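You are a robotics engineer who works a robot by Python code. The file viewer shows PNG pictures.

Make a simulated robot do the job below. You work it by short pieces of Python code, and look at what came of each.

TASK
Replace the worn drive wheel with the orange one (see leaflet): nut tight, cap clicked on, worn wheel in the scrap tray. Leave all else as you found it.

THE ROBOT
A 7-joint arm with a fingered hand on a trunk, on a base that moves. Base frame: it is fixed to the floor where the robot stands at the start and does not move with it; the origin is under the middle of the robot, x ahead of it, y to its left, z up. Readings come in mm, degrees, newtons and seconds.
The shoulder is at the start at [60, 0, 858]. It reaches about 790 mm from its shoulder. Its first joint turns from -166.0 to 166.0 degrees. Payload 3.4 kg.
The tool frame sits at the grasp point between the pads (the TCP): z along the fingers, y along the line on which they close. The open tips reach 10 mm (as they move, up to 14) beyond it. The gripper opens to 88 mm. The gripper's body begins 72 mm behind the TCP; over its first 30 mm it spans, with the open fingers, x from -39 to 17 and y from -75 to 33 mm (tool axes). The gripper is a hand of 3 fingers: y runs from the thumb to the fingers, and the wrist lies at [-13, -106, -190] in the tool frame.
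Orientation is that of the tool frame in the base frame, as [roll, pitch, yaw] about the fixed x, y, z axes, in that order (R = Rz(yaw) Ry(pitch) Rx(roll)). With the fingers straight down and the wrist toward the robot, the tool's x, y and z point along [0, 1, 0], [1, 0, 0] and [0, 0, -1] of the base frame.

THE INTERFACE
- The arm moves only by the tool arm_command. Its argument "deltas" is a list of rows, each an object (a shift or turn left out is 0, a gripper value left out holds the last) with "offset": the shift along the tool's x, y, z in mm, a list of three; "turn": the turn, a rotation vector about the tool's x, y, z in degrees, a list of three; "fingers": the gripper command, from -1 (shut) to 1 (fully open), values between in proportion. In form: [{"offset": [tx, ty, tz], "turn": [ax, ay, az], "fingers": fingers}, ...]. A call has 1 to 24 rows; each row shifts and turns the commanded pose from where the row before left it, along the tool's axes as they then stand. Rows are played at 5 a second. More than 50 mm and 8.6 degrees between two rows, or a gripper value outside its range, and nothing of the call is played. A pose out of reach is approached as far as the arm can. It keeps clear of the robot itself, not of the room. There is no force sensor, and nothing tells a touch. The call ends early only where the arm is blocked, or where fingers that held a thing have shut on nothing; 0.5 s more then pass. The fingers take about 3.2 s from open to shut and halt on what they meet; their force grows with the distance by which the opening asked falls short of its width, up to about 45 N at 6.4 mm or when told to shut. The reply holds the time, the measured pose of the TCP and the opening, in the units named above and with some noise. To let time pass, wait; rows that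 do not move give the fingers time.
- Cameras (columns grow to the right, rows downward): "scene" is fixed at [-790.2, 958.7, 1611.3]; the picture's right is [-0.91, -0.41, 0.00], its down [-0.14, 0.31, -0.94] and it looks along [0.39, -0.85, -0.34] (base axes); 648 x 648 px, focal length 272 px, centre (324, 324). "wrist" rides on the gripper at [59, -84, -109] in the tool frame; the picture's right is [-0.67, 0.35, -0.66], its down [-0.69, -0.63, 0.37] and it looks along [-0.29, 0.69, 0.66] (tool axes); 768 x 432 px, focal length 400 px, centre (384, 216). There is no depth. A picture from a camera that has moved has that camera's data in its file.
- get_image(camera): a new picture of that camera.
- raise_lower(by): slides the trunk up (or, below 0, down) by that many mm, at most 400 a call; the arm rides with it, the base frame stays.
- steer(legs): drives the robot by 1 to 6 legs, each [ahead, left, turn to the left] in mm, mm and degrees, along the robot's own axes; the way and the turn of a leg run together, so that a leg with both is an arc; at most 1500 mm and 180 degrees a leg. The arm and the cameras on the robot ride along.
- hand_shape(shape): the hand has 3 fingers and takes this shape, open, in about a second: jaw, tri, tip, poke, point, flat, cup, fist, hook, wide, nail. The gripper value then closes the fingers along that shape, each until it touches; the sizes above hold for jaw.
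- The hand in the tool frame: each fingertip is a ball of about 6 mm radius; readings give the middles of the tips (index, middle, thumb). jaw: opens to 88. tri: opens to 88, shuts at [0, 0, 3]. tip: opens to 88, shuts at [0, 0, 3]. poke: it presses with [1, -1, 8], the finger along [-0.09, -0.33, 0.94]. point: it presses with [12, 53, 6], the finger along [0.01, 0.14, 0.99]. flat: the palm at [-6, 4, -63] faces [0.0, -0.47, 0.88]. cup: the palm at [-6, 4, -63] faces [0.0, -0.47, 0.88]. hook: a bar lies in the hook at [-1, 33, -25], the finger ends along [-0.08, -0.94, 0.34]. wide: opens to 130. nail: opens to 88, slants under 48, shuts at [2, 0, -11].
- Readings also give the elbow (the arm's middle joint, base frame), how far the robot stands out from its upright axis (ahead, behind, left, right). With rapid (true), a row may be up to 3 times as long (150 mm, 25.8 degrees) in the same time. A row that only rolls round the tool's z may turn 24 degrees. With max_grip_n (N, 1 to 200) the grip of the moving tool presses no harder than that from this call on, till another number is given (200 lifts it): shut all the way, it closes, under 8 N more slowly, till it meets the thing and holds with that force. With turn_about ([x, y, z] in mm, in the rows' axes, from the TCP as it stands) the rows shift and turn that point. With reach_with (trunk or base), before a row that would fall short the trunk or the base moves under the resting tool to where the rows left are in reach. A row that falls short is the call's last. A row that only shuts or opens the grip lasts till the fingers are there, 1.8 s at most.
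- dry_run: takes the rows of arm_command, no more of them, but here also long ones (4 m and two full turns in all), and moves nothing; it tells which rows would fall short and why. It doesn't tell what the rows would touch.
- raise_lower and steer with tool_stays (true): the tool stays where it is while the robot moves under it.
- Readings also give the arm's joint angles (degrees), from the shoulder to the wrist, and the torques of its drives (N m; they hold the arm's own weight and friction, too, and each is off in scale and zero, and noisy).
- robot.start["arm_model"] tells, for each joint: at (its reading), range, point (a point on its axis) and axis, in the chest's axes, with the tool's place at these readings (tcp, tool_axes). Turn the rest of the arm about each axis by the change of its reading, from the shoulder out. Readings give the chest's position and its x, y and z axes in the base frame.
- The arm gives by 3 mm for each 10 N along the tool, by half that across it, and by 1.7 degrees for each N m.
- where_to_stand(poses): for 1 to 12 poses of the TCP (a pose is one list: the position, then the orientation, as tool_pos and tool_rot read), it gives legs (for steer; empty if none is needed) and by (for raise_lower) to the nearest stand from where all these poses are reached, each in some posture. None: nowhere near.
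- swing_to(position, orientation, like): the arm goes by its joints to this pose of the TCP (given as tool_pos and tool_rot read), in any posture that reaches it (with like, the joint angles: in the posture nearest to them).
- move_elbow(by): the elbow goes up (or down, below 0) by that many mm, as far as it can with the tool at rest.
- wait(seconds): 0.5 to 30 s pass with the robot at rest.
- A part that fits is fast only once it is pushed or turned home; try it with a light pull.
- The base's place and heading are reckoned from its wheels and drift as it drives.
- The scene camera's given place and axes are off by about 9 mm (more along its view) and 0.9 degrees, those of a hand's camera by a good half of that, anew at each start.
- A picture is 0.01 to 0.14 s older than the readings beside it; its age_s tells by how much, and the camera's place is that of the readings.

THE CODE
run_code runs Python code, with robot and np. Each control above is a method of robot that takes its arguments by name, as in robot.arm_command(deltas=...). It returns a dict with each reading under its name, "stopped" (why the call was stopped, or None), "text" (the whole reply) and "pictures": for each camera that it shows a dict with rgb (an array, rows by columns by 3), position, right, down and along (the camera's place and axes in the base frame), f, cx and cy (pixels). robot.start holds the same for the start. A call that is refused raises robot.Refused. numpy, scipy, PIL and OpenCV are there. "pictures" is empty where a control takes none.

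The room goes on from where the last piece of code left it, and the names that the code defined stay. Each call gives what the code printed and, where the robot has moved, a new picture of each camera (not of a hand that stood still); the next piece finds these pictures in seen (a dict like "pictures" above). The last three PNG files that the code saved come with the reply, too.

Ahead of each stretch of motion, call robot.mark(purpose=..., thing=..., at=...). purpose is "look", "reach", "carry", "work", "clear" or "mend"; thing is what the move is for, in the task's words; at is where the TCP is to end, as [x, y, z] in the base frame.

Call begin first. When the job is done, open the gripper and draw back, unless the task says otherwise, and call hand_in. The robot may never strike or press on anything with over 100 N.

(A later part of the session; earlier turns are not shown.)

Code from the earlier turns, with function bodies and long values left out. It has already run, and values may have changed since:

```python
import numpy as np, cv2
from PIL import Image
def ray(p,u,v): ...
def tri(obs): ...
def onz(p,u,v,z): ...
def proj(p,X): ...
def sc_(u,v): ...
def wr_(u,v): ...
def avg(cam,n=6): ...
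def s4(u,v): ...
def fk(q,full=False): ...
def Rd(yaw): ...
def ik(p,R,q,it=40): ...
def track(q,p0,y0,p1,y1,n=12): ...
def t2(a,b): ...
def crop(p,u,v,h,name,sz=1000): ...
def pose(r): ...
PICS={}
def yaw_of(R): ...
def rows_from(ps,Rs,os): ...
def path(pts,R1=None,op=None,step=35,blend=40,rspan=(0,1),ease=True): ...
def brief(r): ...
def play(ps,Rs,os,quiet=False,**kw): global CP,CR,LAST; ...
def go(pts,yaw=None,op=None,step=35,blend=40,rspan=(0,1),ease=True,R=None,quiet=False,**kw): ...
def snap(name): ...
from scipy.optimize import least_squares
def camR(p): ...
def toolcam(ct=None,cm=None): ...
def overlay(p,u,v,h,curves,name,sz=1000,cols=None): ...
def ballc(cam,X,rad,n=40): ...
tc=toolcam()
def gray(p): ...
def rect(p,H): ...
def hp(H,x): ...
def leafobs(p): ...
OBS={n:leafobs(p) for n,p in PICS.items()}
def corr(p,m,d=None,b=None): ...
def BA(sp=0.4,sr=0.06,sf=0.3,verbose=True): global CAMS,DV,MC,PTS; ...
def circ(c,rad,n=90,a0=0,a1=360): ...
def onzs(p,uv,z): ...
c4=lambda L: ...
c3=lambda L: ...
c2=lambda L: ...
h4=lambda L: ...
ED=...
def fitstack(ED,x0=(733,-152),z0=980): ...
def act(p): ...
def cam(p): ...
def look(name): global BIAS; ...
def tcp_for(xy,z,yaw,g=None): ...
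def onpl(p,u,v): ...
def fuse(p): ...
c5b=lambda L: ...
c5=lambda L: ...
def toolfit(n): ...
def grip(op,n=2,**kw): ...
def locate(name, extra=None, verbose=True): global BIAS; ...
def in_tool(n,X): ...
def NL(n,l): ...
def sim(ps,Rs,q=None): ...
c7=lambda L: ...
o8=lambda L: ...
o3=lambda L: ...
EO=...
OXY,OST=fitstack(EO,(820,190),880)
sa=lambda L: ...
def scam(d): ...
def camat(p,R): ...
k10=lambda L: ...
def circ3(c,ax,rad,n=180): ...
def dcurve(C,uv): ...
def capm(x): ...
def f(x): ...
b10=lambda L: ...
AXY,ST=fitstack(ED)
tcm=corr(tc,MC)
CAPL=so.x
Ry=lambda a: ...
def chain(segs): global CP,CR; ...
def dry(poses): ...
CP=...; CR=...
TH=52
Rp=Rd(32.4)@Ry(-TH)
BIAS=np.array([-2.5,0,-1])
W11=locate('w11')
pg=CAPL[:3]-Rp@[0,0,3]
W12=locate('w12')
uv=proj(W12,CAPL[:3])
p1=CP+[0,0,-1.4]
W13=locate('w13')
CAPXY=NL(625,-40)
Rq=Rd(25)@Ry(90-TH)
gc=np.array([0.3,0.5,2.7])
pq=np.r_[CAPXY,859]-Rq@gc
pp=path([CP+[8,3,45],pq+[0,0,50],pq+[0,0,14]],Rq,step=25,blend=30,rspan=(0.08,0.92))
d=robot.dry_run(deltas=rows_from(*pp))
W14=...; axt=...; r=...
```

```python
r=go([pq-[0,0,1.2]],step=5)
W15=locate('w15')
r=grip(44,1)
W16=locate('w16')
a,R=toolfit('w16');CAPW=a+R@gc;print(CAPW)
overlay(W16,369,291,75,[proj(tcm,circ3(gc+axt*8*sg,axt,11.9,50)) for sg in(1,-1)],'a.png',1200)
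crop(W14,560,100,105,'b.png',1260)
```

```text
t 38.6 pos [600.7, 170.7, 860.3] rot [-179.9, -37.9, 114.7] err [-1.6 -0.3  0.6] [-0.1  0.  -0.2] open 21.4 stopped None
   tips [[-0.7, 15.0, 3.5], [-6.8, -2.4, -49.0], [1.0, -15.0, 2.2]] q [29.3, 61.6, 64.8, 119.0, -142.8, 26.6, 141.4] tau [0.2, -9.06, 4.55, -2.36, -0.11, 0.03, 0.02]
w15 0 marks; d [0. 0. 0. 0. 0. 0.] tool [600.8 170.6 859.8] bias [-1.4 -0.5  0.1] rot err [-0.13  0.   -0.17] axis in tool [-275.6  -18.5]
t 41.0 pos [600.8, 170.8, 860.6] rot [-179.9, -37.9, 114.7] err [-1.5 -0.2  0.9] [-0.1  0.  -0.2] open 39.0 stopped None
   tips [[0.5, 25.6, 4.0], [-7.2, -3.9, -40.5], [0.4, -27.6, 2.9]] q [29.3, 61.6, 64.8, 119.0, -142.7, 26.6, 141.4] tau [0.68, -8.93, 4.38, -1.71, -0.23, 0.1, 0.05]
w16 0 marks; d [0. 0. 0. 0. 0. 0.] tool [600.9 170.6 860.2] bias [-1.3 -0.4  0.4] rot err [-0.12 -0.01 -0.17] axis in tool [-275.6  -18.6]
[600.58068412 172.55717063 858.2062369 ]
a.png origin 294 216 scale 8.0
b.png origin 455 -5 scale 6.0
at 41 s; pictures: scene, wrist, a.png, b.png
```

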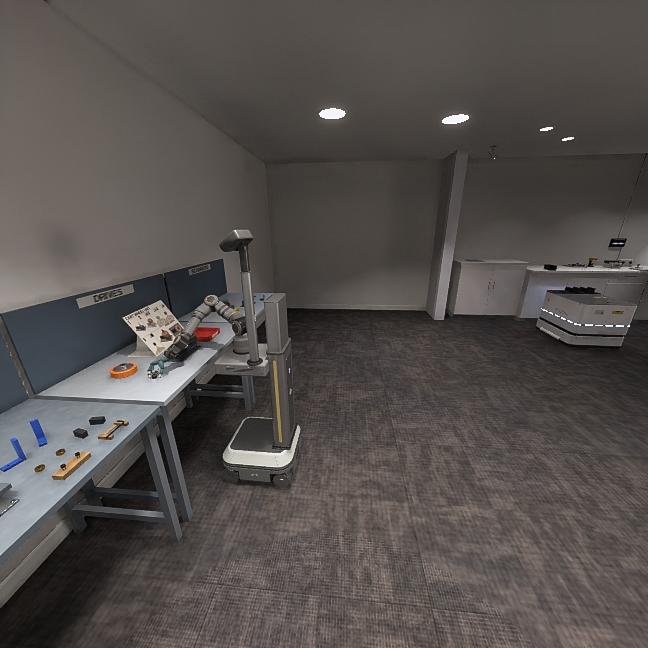

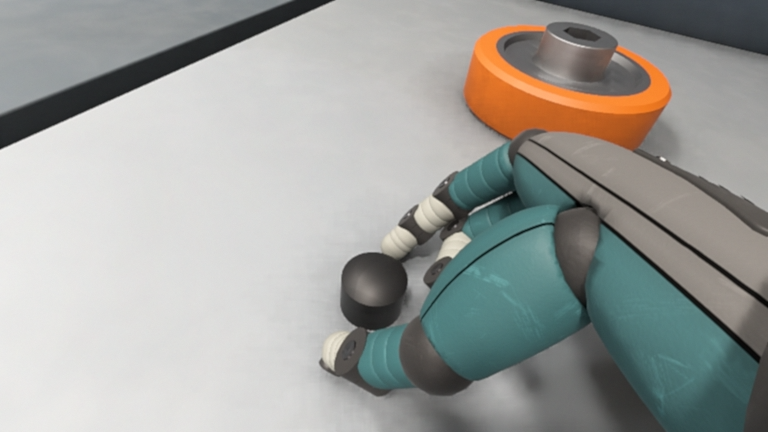

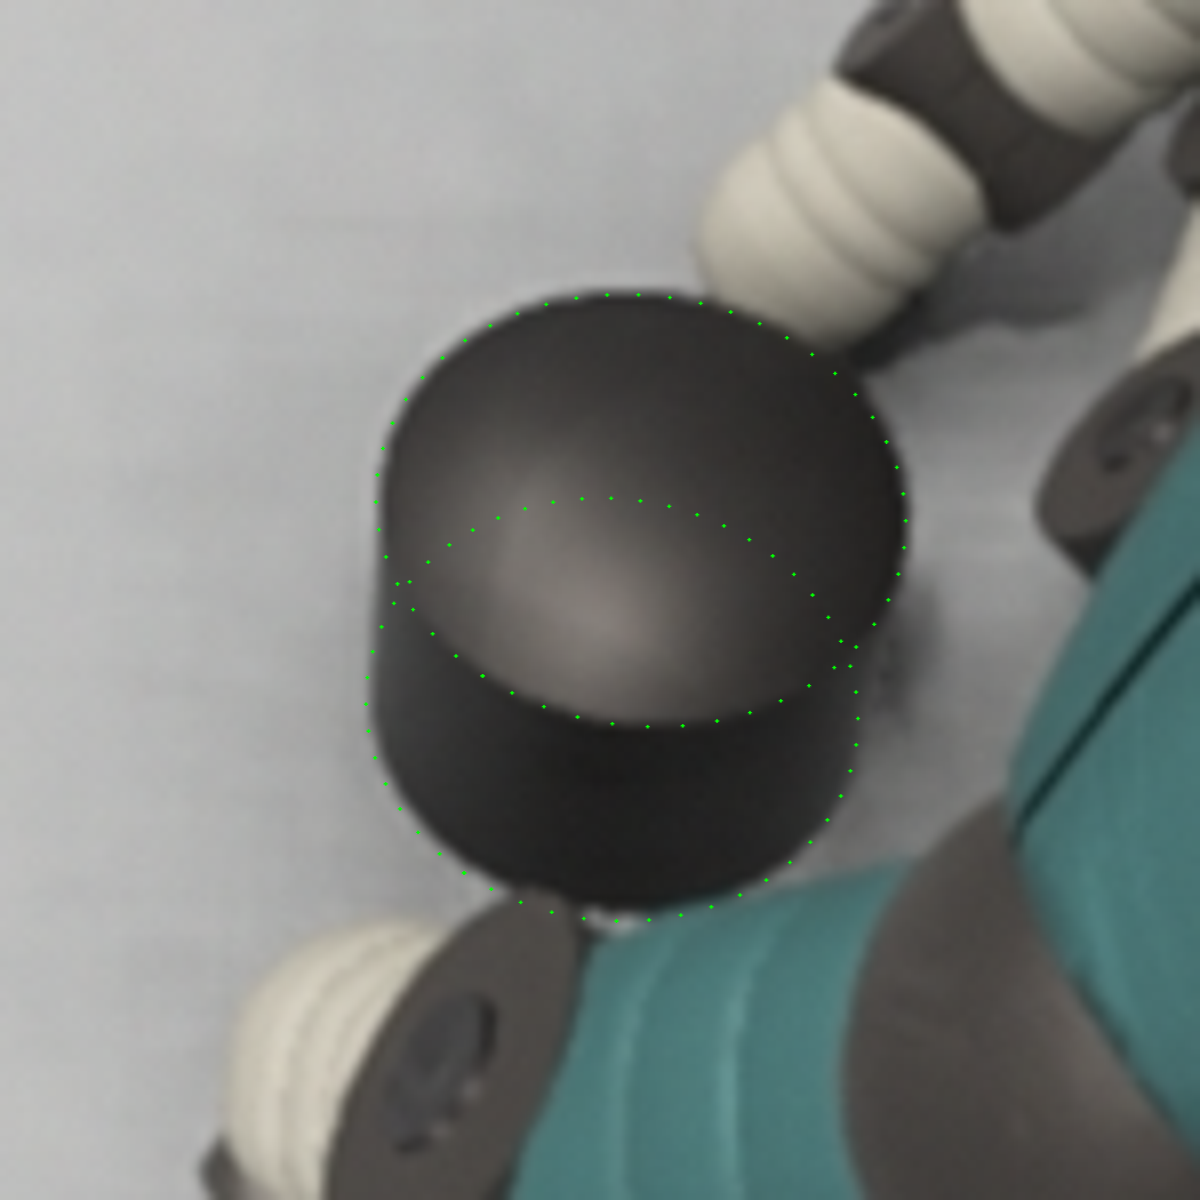

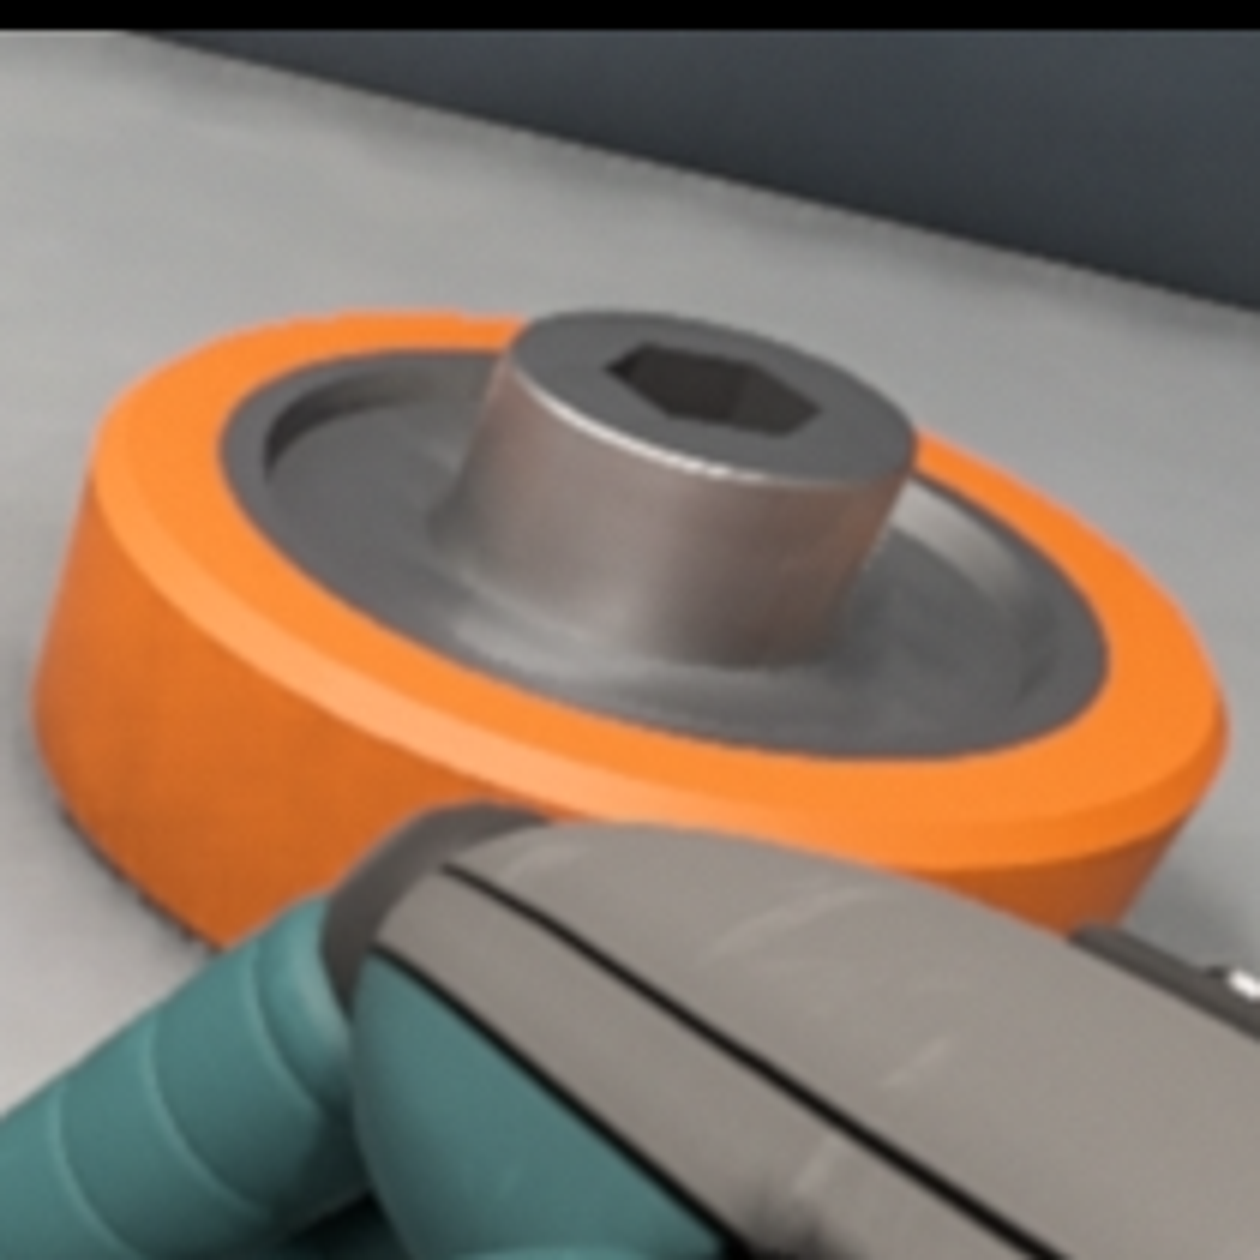

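```python
o14=lambda L:np.array(L)/6+[455,-5]
EO['topo'].append(('w14',o14([(95,490),(160,595),(300,700),(500,795),(930,870),(1100,855),(1200,790)])))
EO['topi'].append(('w14',o14([(220,450),(280,378),(420,349),(290,560),(500,680),(760,752),(940,759),(1080,715),(1108,650),(1040,550),(940,483)])))
EO['hubtop'].append(('w14',o14([(511,350),(560,314),(660,311),(800,350),(900,410),(916,445),(860,484),(740,477),(600,430)])))
EO['bot'].append(('w14',o14([(33,715),(65,805),(140,892),(215,943)])))
for n in ('w8','w9'):CAMS[n]=corr(PICS[n],MC,DV[n])
OXY,OST=fitstack(EO,(810,207),880)
def hexfit(P):
    c=P[:,:2].mean(0);z=(P[:,0]-c[0])+1j*(P[:,1]-c[1]);return c.round(1),np.abs(z).round(1),round(np.degrees(np.angle((z**6/np.abs(z)**6).mean()))/6%60,1)
print(hexfit(onzs(W14,o14([(603,368),(644,342),(755,362),(823,408),(780,438),(668,415)]),OST['hubtop'][0])))
print(hexfit(onzs(CAMS['w8'],o8([(836,236),(870,230),(940,320),(978,416),(948,425),(877,335)]),OST['hubtop'][0])))
for y0 in (-90,-120,-140):
    way=[(CP+[0,0,60],CR),([640,60,1040],Rd(0)),([*AXY,1045],Rd(y0)),([*AXY,995],Rd(y0))]+[([*AXY,996],Rd(y)) for y in range(y0+20,200,20)]
    print(y0,[y for y in range(y0+20,200,20)],dry(way))
```

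```text
Traceback (most recent call last):
  File "code36", line 7, in <module>
    for n in ('w8','w9'):CAMS[n]=corr(PICS[n],MC,DV[n])
                                                 ~~^^^
KeyError: 'w8'
at 41 s; pictures: none, as the robot has not moved
```

```python
def fill():
    for n in PICS:
        if n not in CAMS:DV[n]=np.zeros(6);CAMS[n]=corr(fuse(PICS[n]),MC)
fill()
OXY,OST=fitstack(EO,(810,207),880)
def hexfit(P):
    c=P[:,:2].mean(0);z=(P[:,0]-c[0])+1j*(P[:,1]-c[1]);return c.round(1),np.abs(z).round(1),round(np.degrees(np.angle((z**6/np.abs(z)**6).mean()))/6%60,1)
print(hexfit(onzs(W14,o14([(603,368),(644,342),(755,362),(823,408),(780,438),(668,415)]),OST['hubtop'][0])))
print(hexfit(onzs(CAMS['w8'],o8([(836,236),(870,230),(940,320),(978,416),(948,425),(877,335)]),OST['hubtop'][0])))
for y0 in (-90,-120,-140):
    way=[(CP+[0,0,60],CR),([640,60,1040],Rd(0)),([*AXY,1045],Rd(y0)),([*AXY,995],Rd(y0))]+[([*AXY,996],Rd(y)) for y in range(y0+20,200,20)]
    print(y0,[y for y in range(y0+20,200,20)],dry(way))
```

```text
axis [806.64 207.02] rms 1.02
{'bot': array([853.5,  62.4]), 'topo': array([883.4,  63.2]), 'topi': array([886.8,  48.7]), 'hubtop': array([902.6,  22.2])}
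(array([807.9, 207.4]), array([11.7, 11.9, 12.1, 11.9, 12.1, 11.7]), np.float64(3.6))
(array([807.3, 208.2]), array([11.6, 11.9, 10.8, 11.4, 11.7, 10.5]), np.float64(2.3))
-90 [-70, -50, -30, -10, 10, 30, 50, 70, 90, 110, 130, 150, 170, 190] every row is in reach
fingertips at the last pose, as now bent (base frame): [[703.0, -159.0, 992.0], [731.0, -146.0, 1036.0], [756.0, -150.0, 993.0]]
-120 [-100, -80, -60, -40, -20, 0, 20, 40, 60, 80, 100, 120, 140, 160, 180] every row is in reach
fingertips at the last pose, as now bent (base frame): [[703.0, -154.0, 992.0], [733.0, -147.0, 1036.0], [757.0, -155.0, 993.0]]
-140 [-120, -100, -80, -60, -40, -20, 0, 20, 40, 60, 80, 100, 120, 140, 160, 180] would fall short: row 3 (row 3: joint 6 at its end (1 is at the shoulder); short by 10.0 mm and 6.0 degrees; another posture of the arm reaches the last pose; with reach_with the robot looks for a place from which the rows are in reach)
fingertips at the last pose, as now bent (base frame): [[703.0, -154.0, 992.0], [733.0, -147.0, 1036.0], [757.0, -155.0, 993.0]]
at 41 s; pictures: scene, wrist
```

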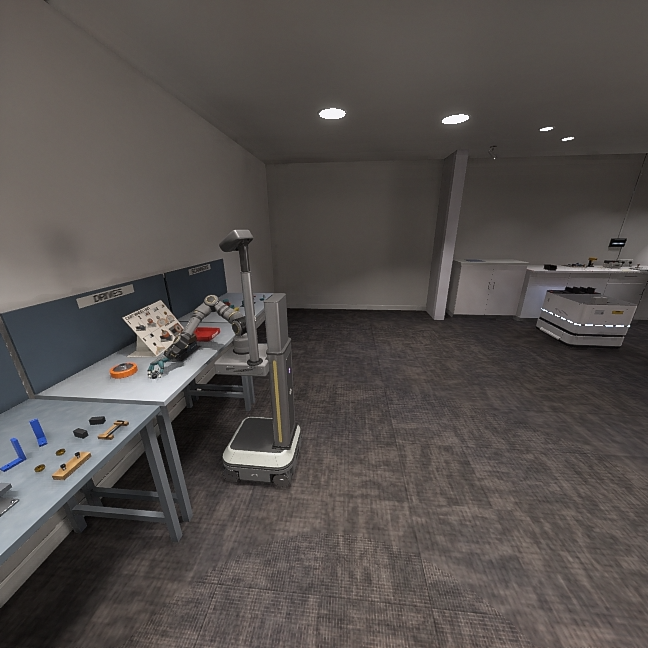

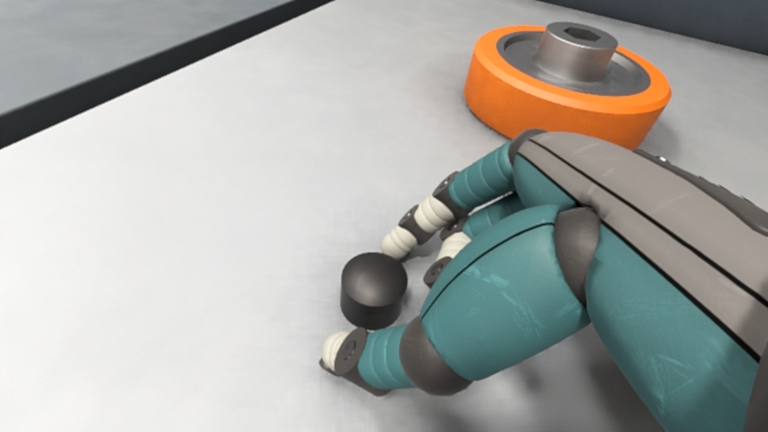

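```python
robot.mark(purpose='reach',thing='nut',at=[*AXY.round(),995])
GX=np.array([-1.0,0,0])
pp=path([CP+[0,0,70],[650,30,1040],tcp_for(AXY,1038,-110)],Rd(-110),op=70,step=35,blend=60,rspan=(0.1,1))
print(len(pp[0]))
if len(pp[0])>24:
    pass
r=play(*pp)
r=robot.hand_shape(shape='tri');LAST=r;brief(r)
W17=locate('w17')
overlay(W17,290,330,100,[proj(W17,circ([*AXY,z],rr,50)) for k,(z,rr) in ST.items() if 'cap' not in k],'a.png',1200)
```

```text
23
t 46.3 pos [730.2, -155.6, 1037.4] rot [180.0, -0.3, -20.0] err [-1.5 -1.1 -0.6] [-0.1 -0.3  0. ] open 68.5 stopped None
   tips [[0.0, 41.3, 3.5], [-7.2, -2.5, -38.7], [-0.3, -41.6, 2.1]] q [21.1, 36.6, 41.1, 71.7, -44.3, 110.8, 144.7] tau [0.63, -11.19, 2.2, -5.03, -0.31, 0.35, 0.05]
t 47.2 pos [730.3, -155.8, 1037.9] rot [180.0, -0.2, -20.0] err [-1.4 -1.3 -0.1] [-0.1 -0.2  0. ] open 80.2 stopped None
   tips [[6.6, 46.4, 3.0], [-8.2, 46.5, 2.6], [0.0, -49.4, 0.6]] q [21.1, 36.6, 41.1, 71.5, -44.3, 111.0, 144.5] tau [0.46, -11.59, 2.1, -4.93, -0.32, 0.31, 0.1]
w17 0 marks; d [0. 0. 0. 0. 0. 0.] tool [ 730.  -155.9 1038.3] bias [-1.7 -1.5  0.3] rot err [-0.05 -0.05  0.01] axis in tool [ 0.1 -2. ]
a.png origin 190 230 scale 6.0
at 47 s; pictures: scene, wrist, a.png
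```

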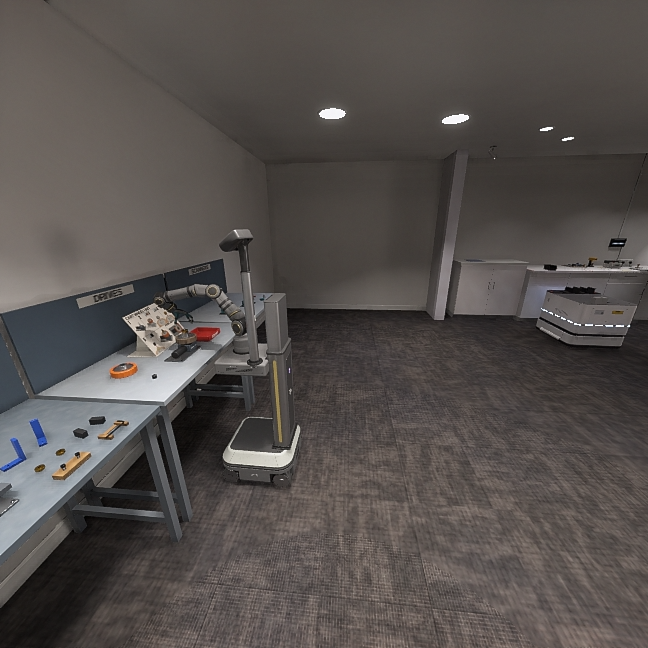

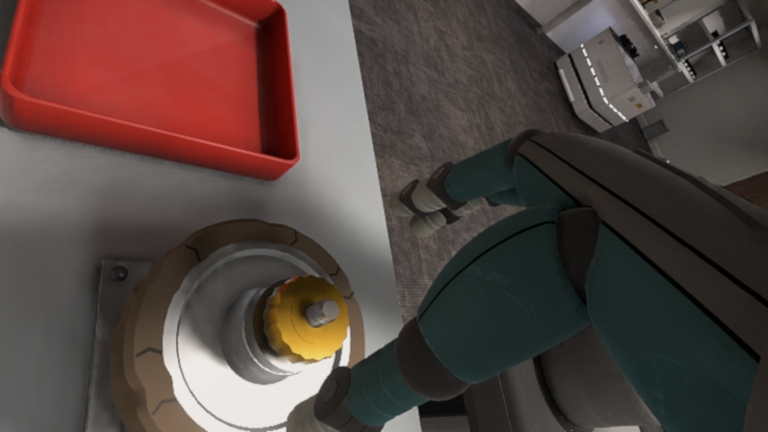

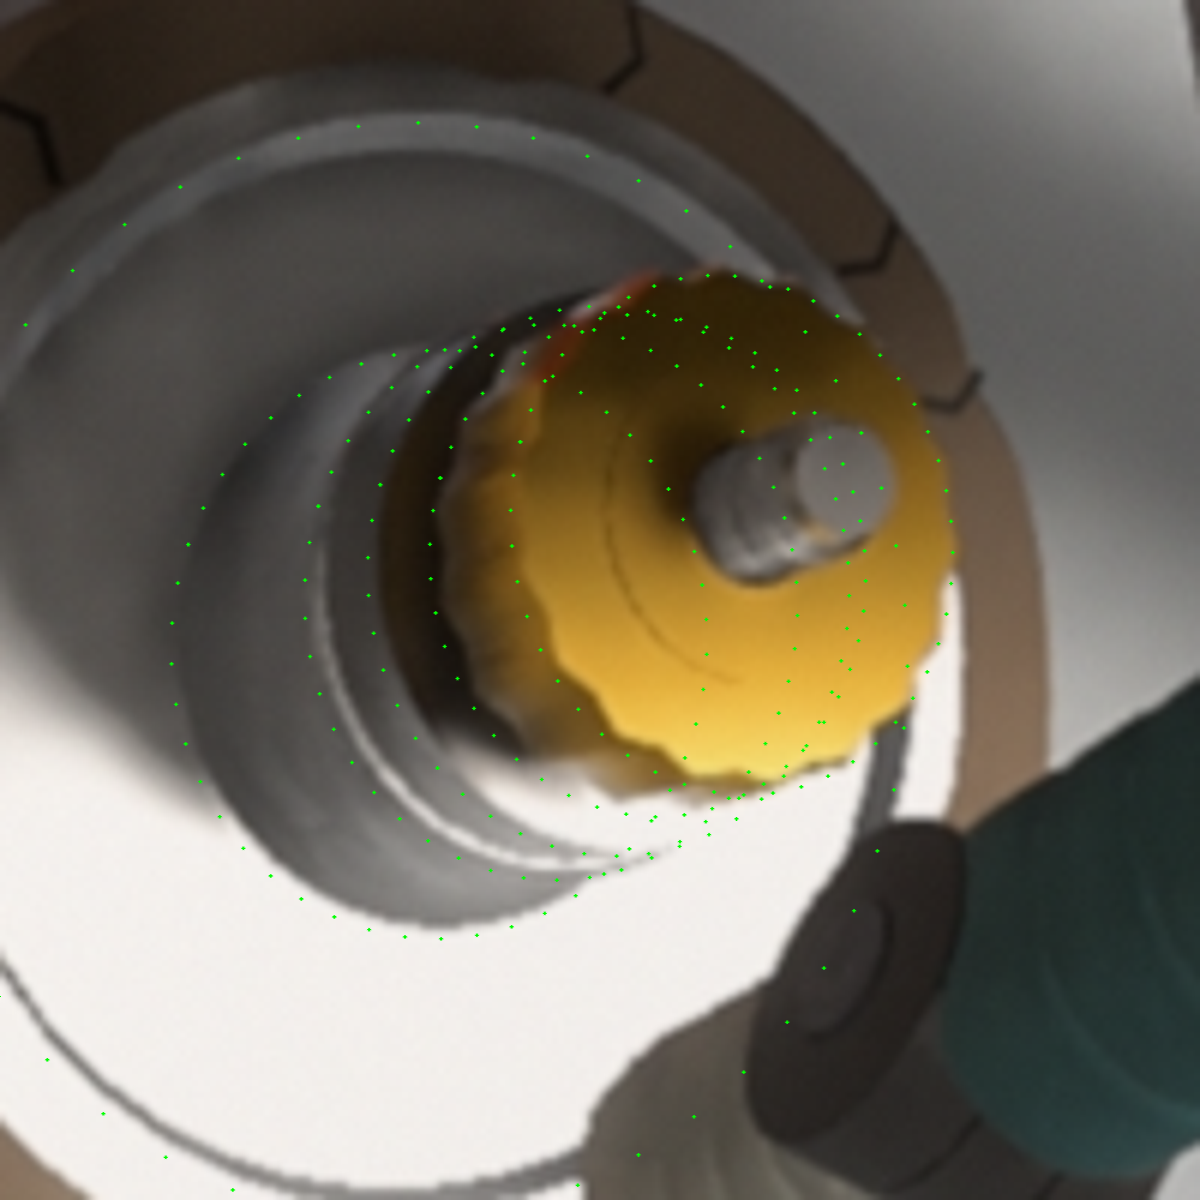

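```python
c17=lambda L:np.array(L)/6+[190,230]
for k in 'DEFGHI':print(k,proj(W17,PTS['k'+k]).round(1),((proj(W17,PTS['k'+k])-[190,230])*6).round())
OBS['w17']=dict(kF=c17((37,118)),kG=c17((637,62)),kH=c17((880,265)),kI=c17((955,410)),stud=c17((846,478)),kE=np.array([149.5,348.5]),kD=np.array([162,403]))
for k in ('L61','L63'):OBS['w10'].pop(k,None)
BA(sp=0.7,sr=0.07);fill();tcm=corr(tc,MC)
ED['hubbot'].append(('w17',c17([(183,700),(215,800),(300,890),(440,928),(550,900)])))
ED['hubtop'].append(('w17',c17([(322,600),(345,715),(400,797),(480,850),(560,866)])))
ED['washtop'].append(('w17',c17([(379,560),(400,440),(460,350),(398,675),(440,752)])))
ED['ring'].append(('w17',c17([(420,112),(250,140),(600,150),(740,245),(2,968),(120,1108),(260,1180)])))
ED['nuttop'].append(('w17',c17([(720,268),(805,285),(870,335),(945,460),(955,545),(940,645),(910,705),(850,760),(775,780),(695,773),(615,735),(560,665),(525,575)])))
AXY,ST=fitstack(ED)
for n in ('w5','w7','w17'):
    a,R=toolfit(n);print(n,a.round(1),(a-PICS[n]['CP']).round(1),(R.T@(np.r_[AXY,a[2]]-a)).round(1))
OXY,OST=fitstack(EO,(810,207),880)
```

```text
D [161.3 403.8] [-172. 1043.]
E [145.7 350.7] [-266.  724.]
F [190.7 252.1] [  4. 132.]
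G [295.  240.6] [630.  64.]
H [334.  274.6] [864. 267.]
I [343.3 299.8] [920. 419.]
mount [ 0.45  0.66  0.36  0.27 -0.29 -0.13  0.02] +- [0.39 0.48 0.84 0.13 0.09 0.11 0.21] base [ 3.01 -3.01 -0.28]
w2 [-0.03 -0.19 -0.24  0.01 -0.04  0.01] rms 0.13 79
w3 [ 0.17 -0.02 -0.25  0.01  0.02 -0.01] rms 0.19 36
w4 [ 0.35 -0.72 -0.04 -0.05  0.04  0.01] rms 0.21 34
w0 [-0.11 -0.06  0.25 -0.03 -0.04  0.03] rms 0.08 23
w1 [ 0.12  0.04  0.25  0.06 -0.03 -0.03] rms 0.1 61
w5 [-0.57  0.37 -0.24 -0.05  0.03 -0.07] rms 0.15 30
w10 [ 0.26  0.18 -0.02  0.05 -0.01  0.  ] rms 0.35 8
w7 [-0.01 -0.24  0.71 -0.05 -0.01  0.  ] rms 0.11 32
w17 [-0.22  0.61 -0.36  0.01 -0.01  0.04] rms 0.22 7
{'kA': [677.7, -141.6, 957.1], 'kB': [702.9, -107.4, 956.7], 'kC': [723.4, -100.3, 956.4], 'kD': [768.0, -114.7, 956.8], 'kE': [780.3, -132.6, 957.1], 'kF': [778.5, -179.8, 957.1], 'kG': [730.4, -208.0, 956.6], 'kH': [699.6, -198.9, 956.3], 'kI': [687.7, -187.7, 955.8], 'sFL': [725.7, 9.9, 859.2], 'sNL': [629.7, -24.3, 858.8], 'sNR': [700.9, -224.2, 858.3], 'stud': [730.7, -154.0, 1009.7]}
axis [ 730.43 -154.  ] rms 0.43
{'capbot': array([999. ,  11.6]), 'captop': array([1015.4,   12. ]), 'ring': array([956. ,  43.9]), 'hubbot': array([952.1,  23.9]), 'nuttop': array([997.3,  18.3]), 'hubtop': array([971.5,  21.3]), 'washtop': array([980.9,  20.8]), 'nutbot': array([985.7,  18.5])}
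w5 [ 731.9 -155.3 1010.5] [ 1.5 -0.3  1. ] [ 1.6 -1.  -0. ]
w7 [ 731.8 -153.1 1046.8] [ 2.  -0.8  0.3] [-0.6 -1.6  0. ]
w17 [ 729.8 -155.4 1037.9] [-1.8 -0.9 -0.1] [ 0.1 -1.5 -0. ]
axis [806.52 207.18] rms 0.72
{'bot': array([853.1,  61.8]), 'topo': array([883.1,  62.7]), 'topi': array([886.7,  48.5]), 'hubtop': array([902.5,  21.9])}
at 47 s; pictures: none, as the robot has not moved
```

```python
AXY=np.array([730.5,-154.0]);BIAS=toolfit('w17')[0]-CP
GX=np.array([-0.6,-1.0,0])
r=go([tcp_for(AXY,994.5,-110)-BIAS],op=50,step=12)
W18=locate('w18')
def ov_stack(P,name='a.png',keys=('ring','hubbot','hubtop','washtop','nutbot','nuttop'),dz=0,c=(345,295),h=100):
    overlay(P,*c,h,[proj(P,circ([*AXY,ST[k][0]+(dz if 'nut' in k else 0)],ST[k][1],50)) for k in keys]+[proj(P,circ([*AXY,1009.7],4,16))],name,1200)
ov_stack(W18)
```

```text
t 49.4 pos [729.1, -154.6, 995.1] rot [179.9, 0.0, -19.9] err [-3.4 -0.4  0.5] [-0.1  0.   0.1] open 50.2 stopped None
   tips [[7.6, 31.1, 3.3], [-7.5, 31.1, 2.6], [-0.4, -31.7, 3.6]] q [18.8, 37.7, 35.8, 76.3, -42.2, 104.0, 146.7] tau [0.36, -12.36, 1.93, -4.96, -0.31, 0.31, 0.09]
w18 0 marks; d [0. 0. 0. 0. 0. 0.] tool [ 730.  -154.7  995. ] bias [-2.5 -0.5  0.5] rot err [-0.11  0.03  0.06] axis in tool [ 0.2 -0.8]
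a.png origin 245 195 scale 6.0
at 49 s; pictures: scene, wrist, a.png
```

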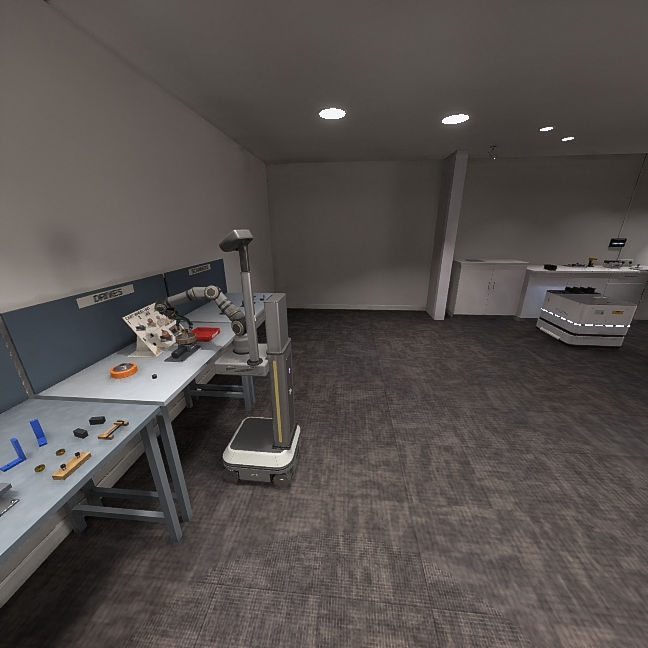

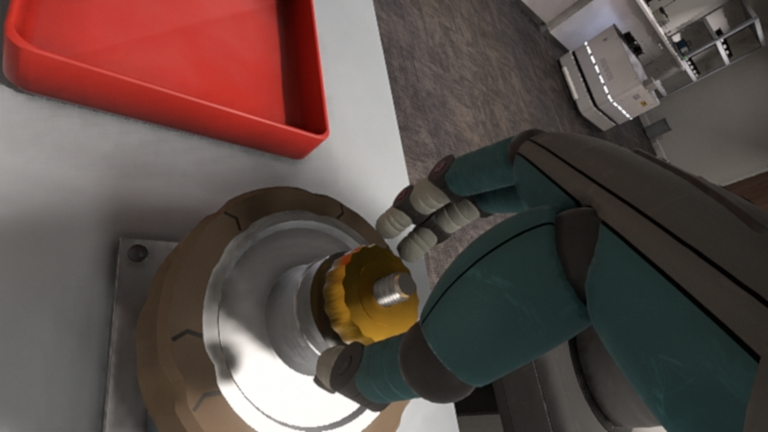

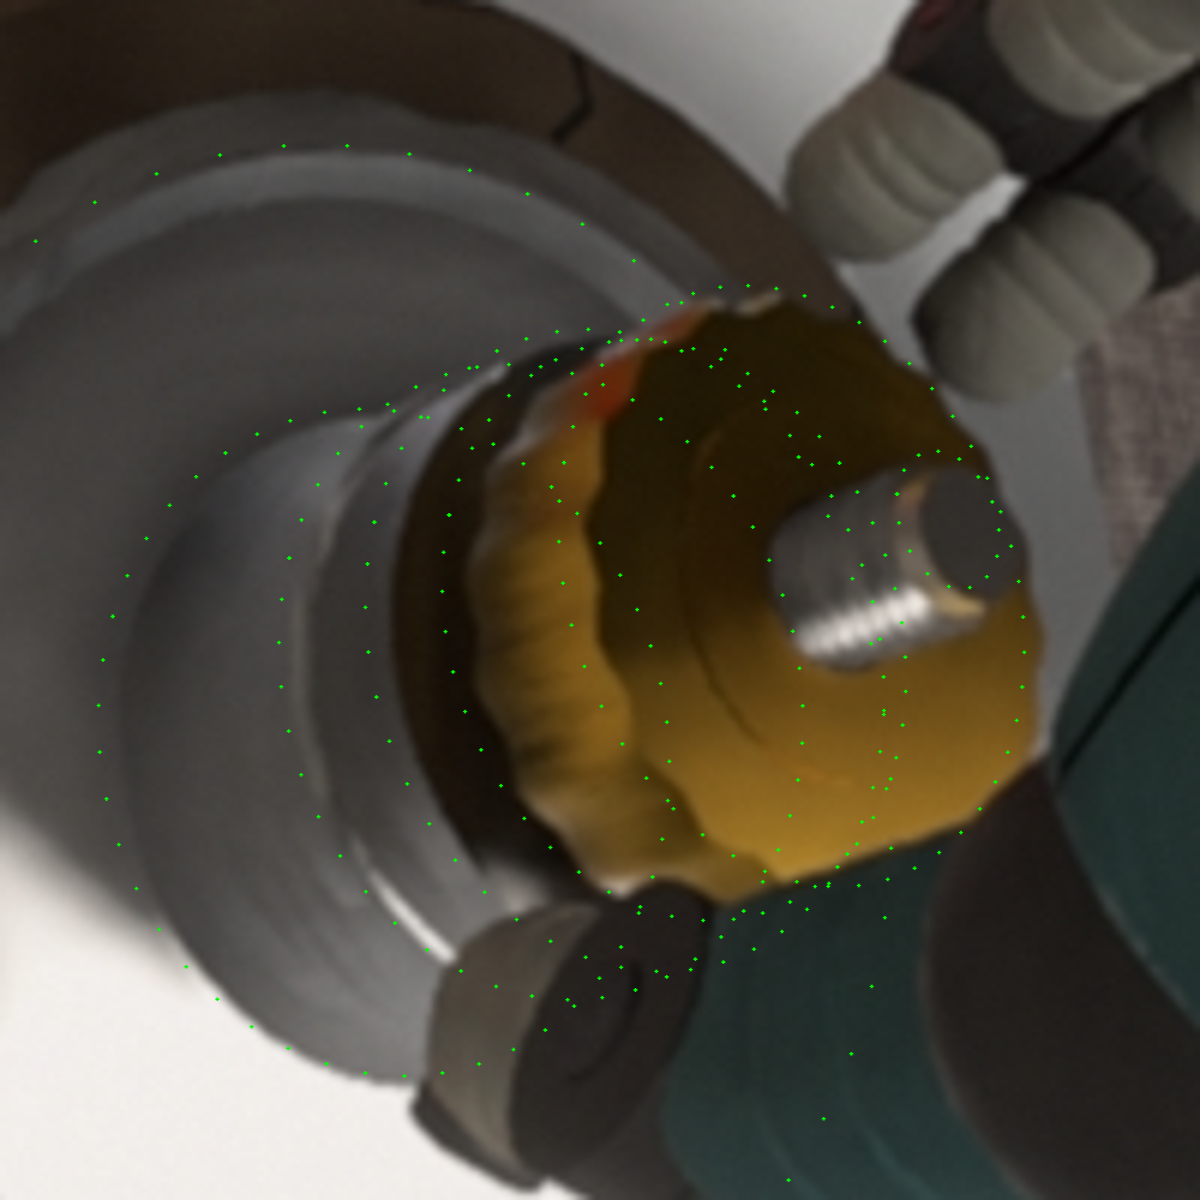

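```python
from scipy.ndimage import map_coordinates,gaussian_filter
def edgefit(P,curves_fn,x0,sig,mask=None,srs=(6,3,2,1.5),thr=2.0):
    # curves_fn(x) -> list of image polylines; snaps them to the picture's edges
    I=[gaussian_filter(P['rgb'][...,c].astype(float),0.6) for c in range(3)];x=np.array(x0,float);x0=x.copy()
    for sr in srs:
        Cs=curves_fn(x);U=np.vstack(Cs);T=np.vstack([np.gradient(c,axis=0) for c in Cs]);N=np.c_[-T[:,1],T[:,0]];N/=np.linalg.norm(N,axis=1)[:,None]
        ts=np.arange(-sr-0.5,sr+0.51,0.25);Q=U[:,None]+N[:,None]*ts[None,:,None]
        V=np.stack([map_coordinates(i,[Q[...,1]-.5,Q[...,0]-.5],order=3,mode='nearest') for i in I],-1)
        G=np.sqrt((np.gradient(V,0.25,axis=1)**2).mean(-1));j=G.argmax(1);g=G.max(1)
        ok=(j>1)&(j<len(ts)-2)&(g>thr)&(U[:,0]>3)&(U[:,0]<765)&(U[:,1]>3)&(U[:,1]<429)
        if mask is not None:ok&=mask[np.clip(U[:,1].astype(int),0,431),np.clip(U[:,0].astype(int),0,767)]==0
        E=U+N*ts[j][:,None]
        so=least_squares(lambda x:np.r_[(x-x0)/sig,(((np.vstack(curves_fn(x))-E)*N).sum(1))[ok]/1.0],x,loss='cauchy',f_scale=max(0.7,sr/3));x=so.x
    return x,int(ok.sum()),round(float(np.median(np.abs(so.fun[len(x):]))),2)
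def near_arc(P,c,rad,half=75,n=40):
    az=np.degrees(np.arctan2(P['position'][1]-c[1],P['position'][0]-c[0]));return circ(c,rad,n,az-half,az+half)
HM=np.zeros((432,768),np.uint8);cv2.fillPoly(HM,[np.int32([[355,235],[385,190],[440,150],[520,120],[650,140],[768,195],[768,432],[440,432],[370,415],[308,385],[312,350],[345,332],[415,315],[425,270],[390,275]])],255)
def locstack(name,keys=('ring','hubbot','washtop')):
    global BIAS
    P=locate(name,verbose=False);p=PICS[name]
    Xs=[near_arc(P,[*AXY,ST[k][0]],ST[k][1],140 if k=='ring' else 70,80 if k=='ring' else 30) for k in keys]
    d,n,e=edgefit(p,lambda d:[proj(corr(p,MC,d),X) for X in Xs],DV[name],np.array([1,1,1,.05,.05,.05]),HM)
    DV[name]=d;CAMS[name]=corr(p,MC,d);a,R=toolfit(name);BIAS=a-p['CP']
    print(name,n,e,'d',d.round(2),'tool',a.round(1),'yaw',round(yaw_of(R),1),'bias',BIAS.round(1),'axis in tool',(R.T@(np.r_[AXY,a[2]]-a)).round(1)[:2])
    return CAMS[name]
W18=locstack('w18')
GX=np.array([0,-0.8,0])
p1=tcp_for(AXY,994.5,-110)-BIAS;print(p1-CP)
robot.mark(purpose='work',thing='nut',at=[*AXY,995])
r=play([p1]*4,[CR]*4,[50,0,0,0],max_grip_n=20)
W19=locstack('w19');ov_stack(W19)
```

```text
w18 101 0.23 d [ 1.18 -0.64 -1.24  0.    0.    0.  ] tool [ 731.2 -155.4  993.8] yaw -109.9 bias [-1.4 -1.1 -0.8] axis in tool [-1.1 -1. ]
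[-0.95772075  0.60845095  0.69827052]
t 51.3 pos [729.3, -154.1, 994.5] rot [-180.0, -0.1, -19.9] err [-2.3 -0.5 -0.8] [-0.  -0.1  0.1] open 27.9 stopped None
   tips [[7.1, 20.5, 2.9], [-7.4, 20.1, 2.6], [-0.2, -23.6, 1.9]] q [18.8, 37.4, 35.8, 76.6, -42.1, 104.0, 146.9] tau [0.45, -12.57, 2.18, -4.64, -0.29, 0.34, 0.05]
w19 108 0.23 d [ 0.42  0.06 -0.41  0.    0.    0.  ] tool [ 729.8 -154.5  994.4] yaw -109.9 bias [-1.8 -0.9 -0.9] axis in tool [ 0.5 -0.7]
a.png origin 245 195 scale 6.0
at 51 s; pictures: scene, wrist, a.png
```

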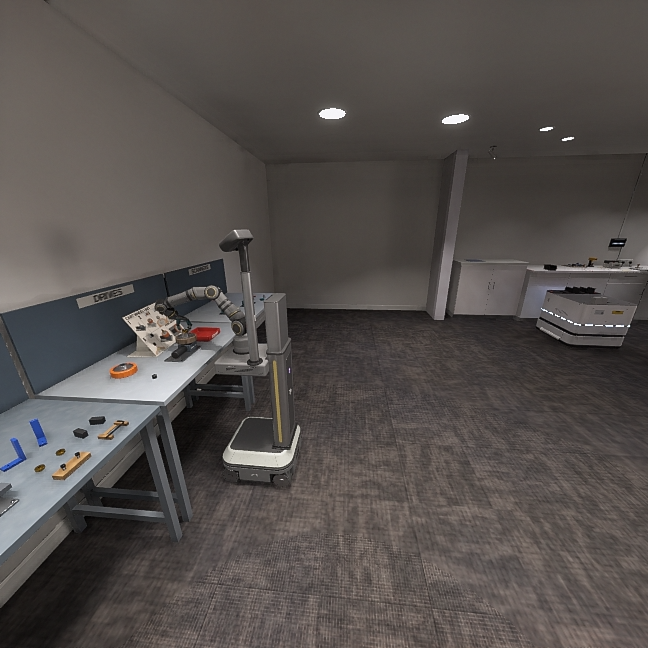

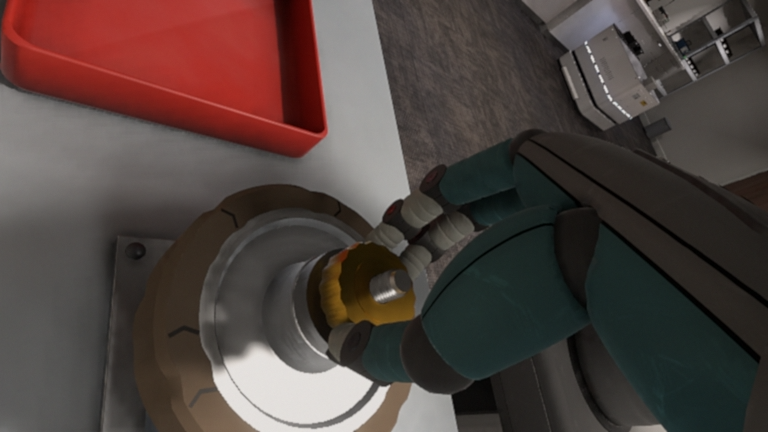

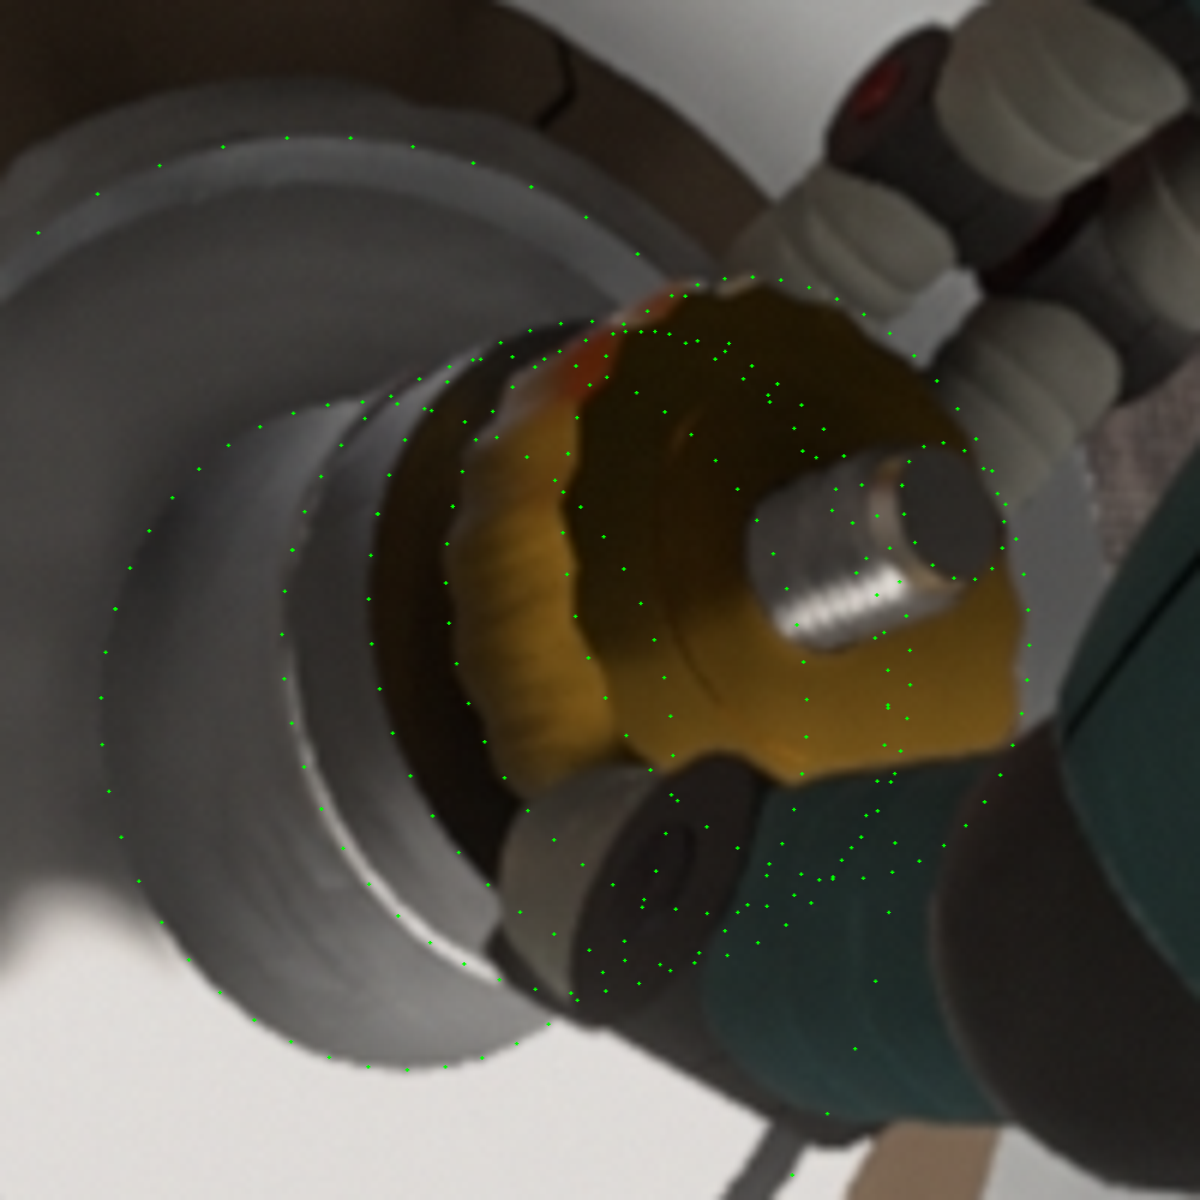

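```python
YAW=-110.
def turn(y1,dz=0,rate=12,op=None,dxy=(0,0),**kw):
    global YAW
    n=int(np.ceil(abs(y1-YAW)/rate));w=np.r_[0.35,0.7,np.ones(n-2),0.7,0.35] if n>=3 else np.ones(n);f=np.cumsum(w)/w.sum()
    ps=[CP+np.array([dxy[0],dxy[1],dz])*a for a in f];Rs=[Rd(YAW+(y1-YAW)*a) for a in f]
    r=play(ps,Rs,[op]*len(f),**kw);YAW=y1;return r
try:r=turn(-20,dz=0.5,rate=10)
except robot.Refused as e:
    print(e);r=turn(-20,rate=10)
W20=locstack('w20');ov_stack(W20)
```

```text
t 54.0 pos [730.1, -153.3, 994.1] rot [179.7, 0.0, 70.4] err [-1.5  0.3 -1.7] [-0.1 -0.3  0.4] open 26.7 stopped None
   tips [[9.0, 20.3, 3.1], [-7.6, 20.4, 4.5], [-1.5, -21.7, 1.5]] q [43.6, 2.3, 45.7, 119.4, -43.7, 36.7, 70.6] tau [0.96, -6.53, 0.11, -4.8, -0.14, 0.28, -0.04]
w20 103 0.25 d [ 0.28 -0.19  0.07 -0.07 -0.06 -0.12] tool [ 730.4 -153.   995.1] yaw -19.7 bias [-1.1  0.6 -0.7] axis in tool [-0.9  0.4]
a.png origin 245 195 scale 6.0
at 54 s; pictures: scene, wrist, a.png
```

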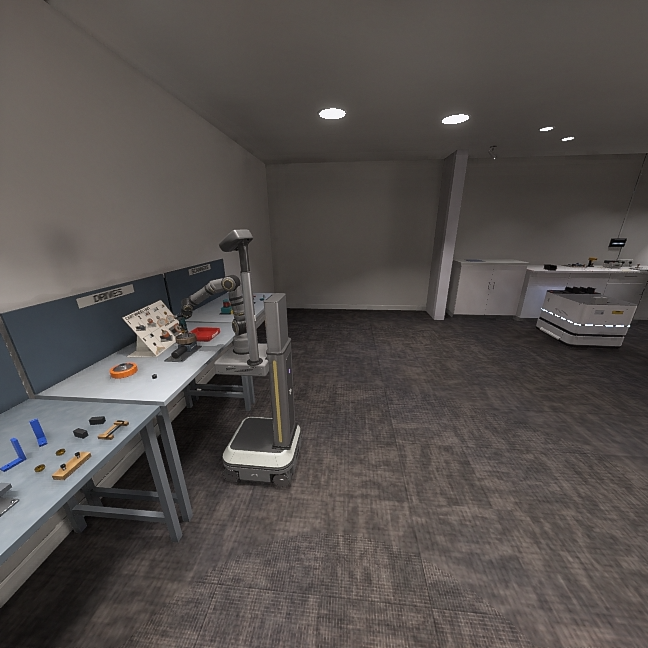

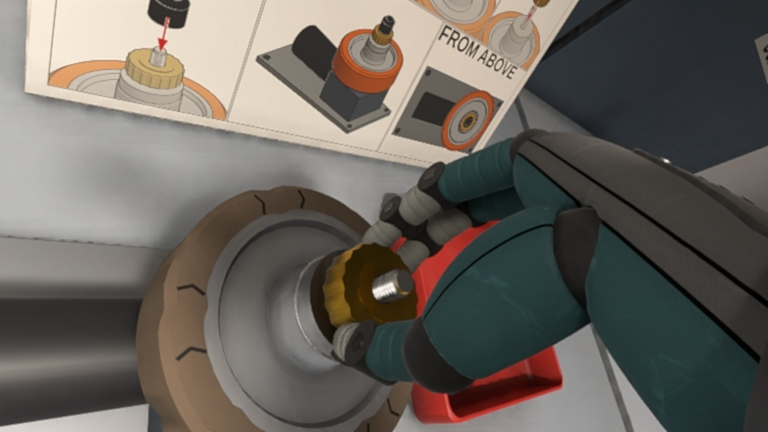

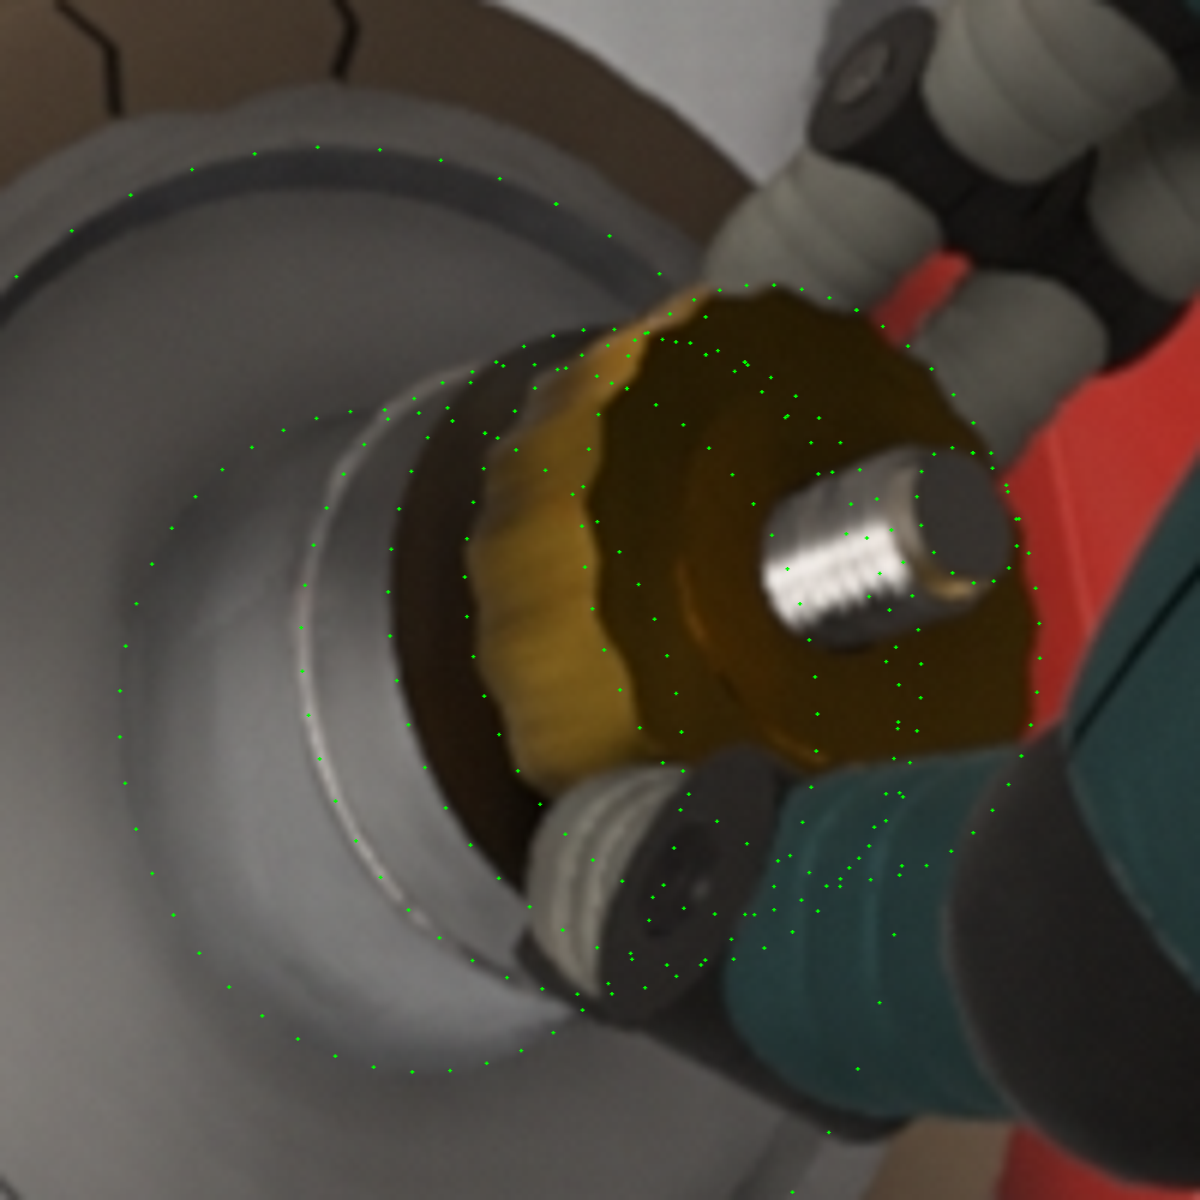

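```python
def topview(P,c,z,h=25,k=12):
    g=(np.arange(2*h*k)+.5)/k-h;X,Y=np.meshgrid(g,-g);uv=proj(P,np.stack([X+c[0],Y+c[1],0*X+z],-1)).astype(np.float32)-0.5
    return cv2.remap(P['rgb'],uv[...,0],uv[...,1],cv2.INTER_CUBIC)
def gam(im,g=0.6):return (255*(im/255.)**g).astype(np.uint8)
Image.fromarray(gam(np.vstack([np.hstack([topview(CAMS[n],AXY,997.3) for n in ns]) for ns in (('w7','w17'),('w19','w20'))]))).save('a.png')
def nutrise(n):
    P=CAMS[n];x,k,e=edgefit(P,lambda x:[proj(P,near_arc(P,[*AXY,x[0]],5.0,55,20))],[998.5+RISE],np.array([5.]),srs=(4,2,1.5));return round(x[0],2),k,e
RISE=0
for n in ('w7','w17','w18','w19','w20'):print(n,nutrise(n))
for k in 'BCDE':print(k,proj(W20,PTS['k'+k]).round(1))
```

```text
w7 (np.float64(997.19), 16, 0.04)
w17 (np.float64(997.41), 20, 0.25)
w18 (np.float64(997.34), 20, 0.25)
w19 (np.float64(997.24), 18, 0.13)
w20 (np.float64(997.2), 17, 0.01)
B [191. 348.]
C [192.6 285.1]
D [263.6 202.7]
E [304.8 198.8]
at 54 s; pictures: a.png
```

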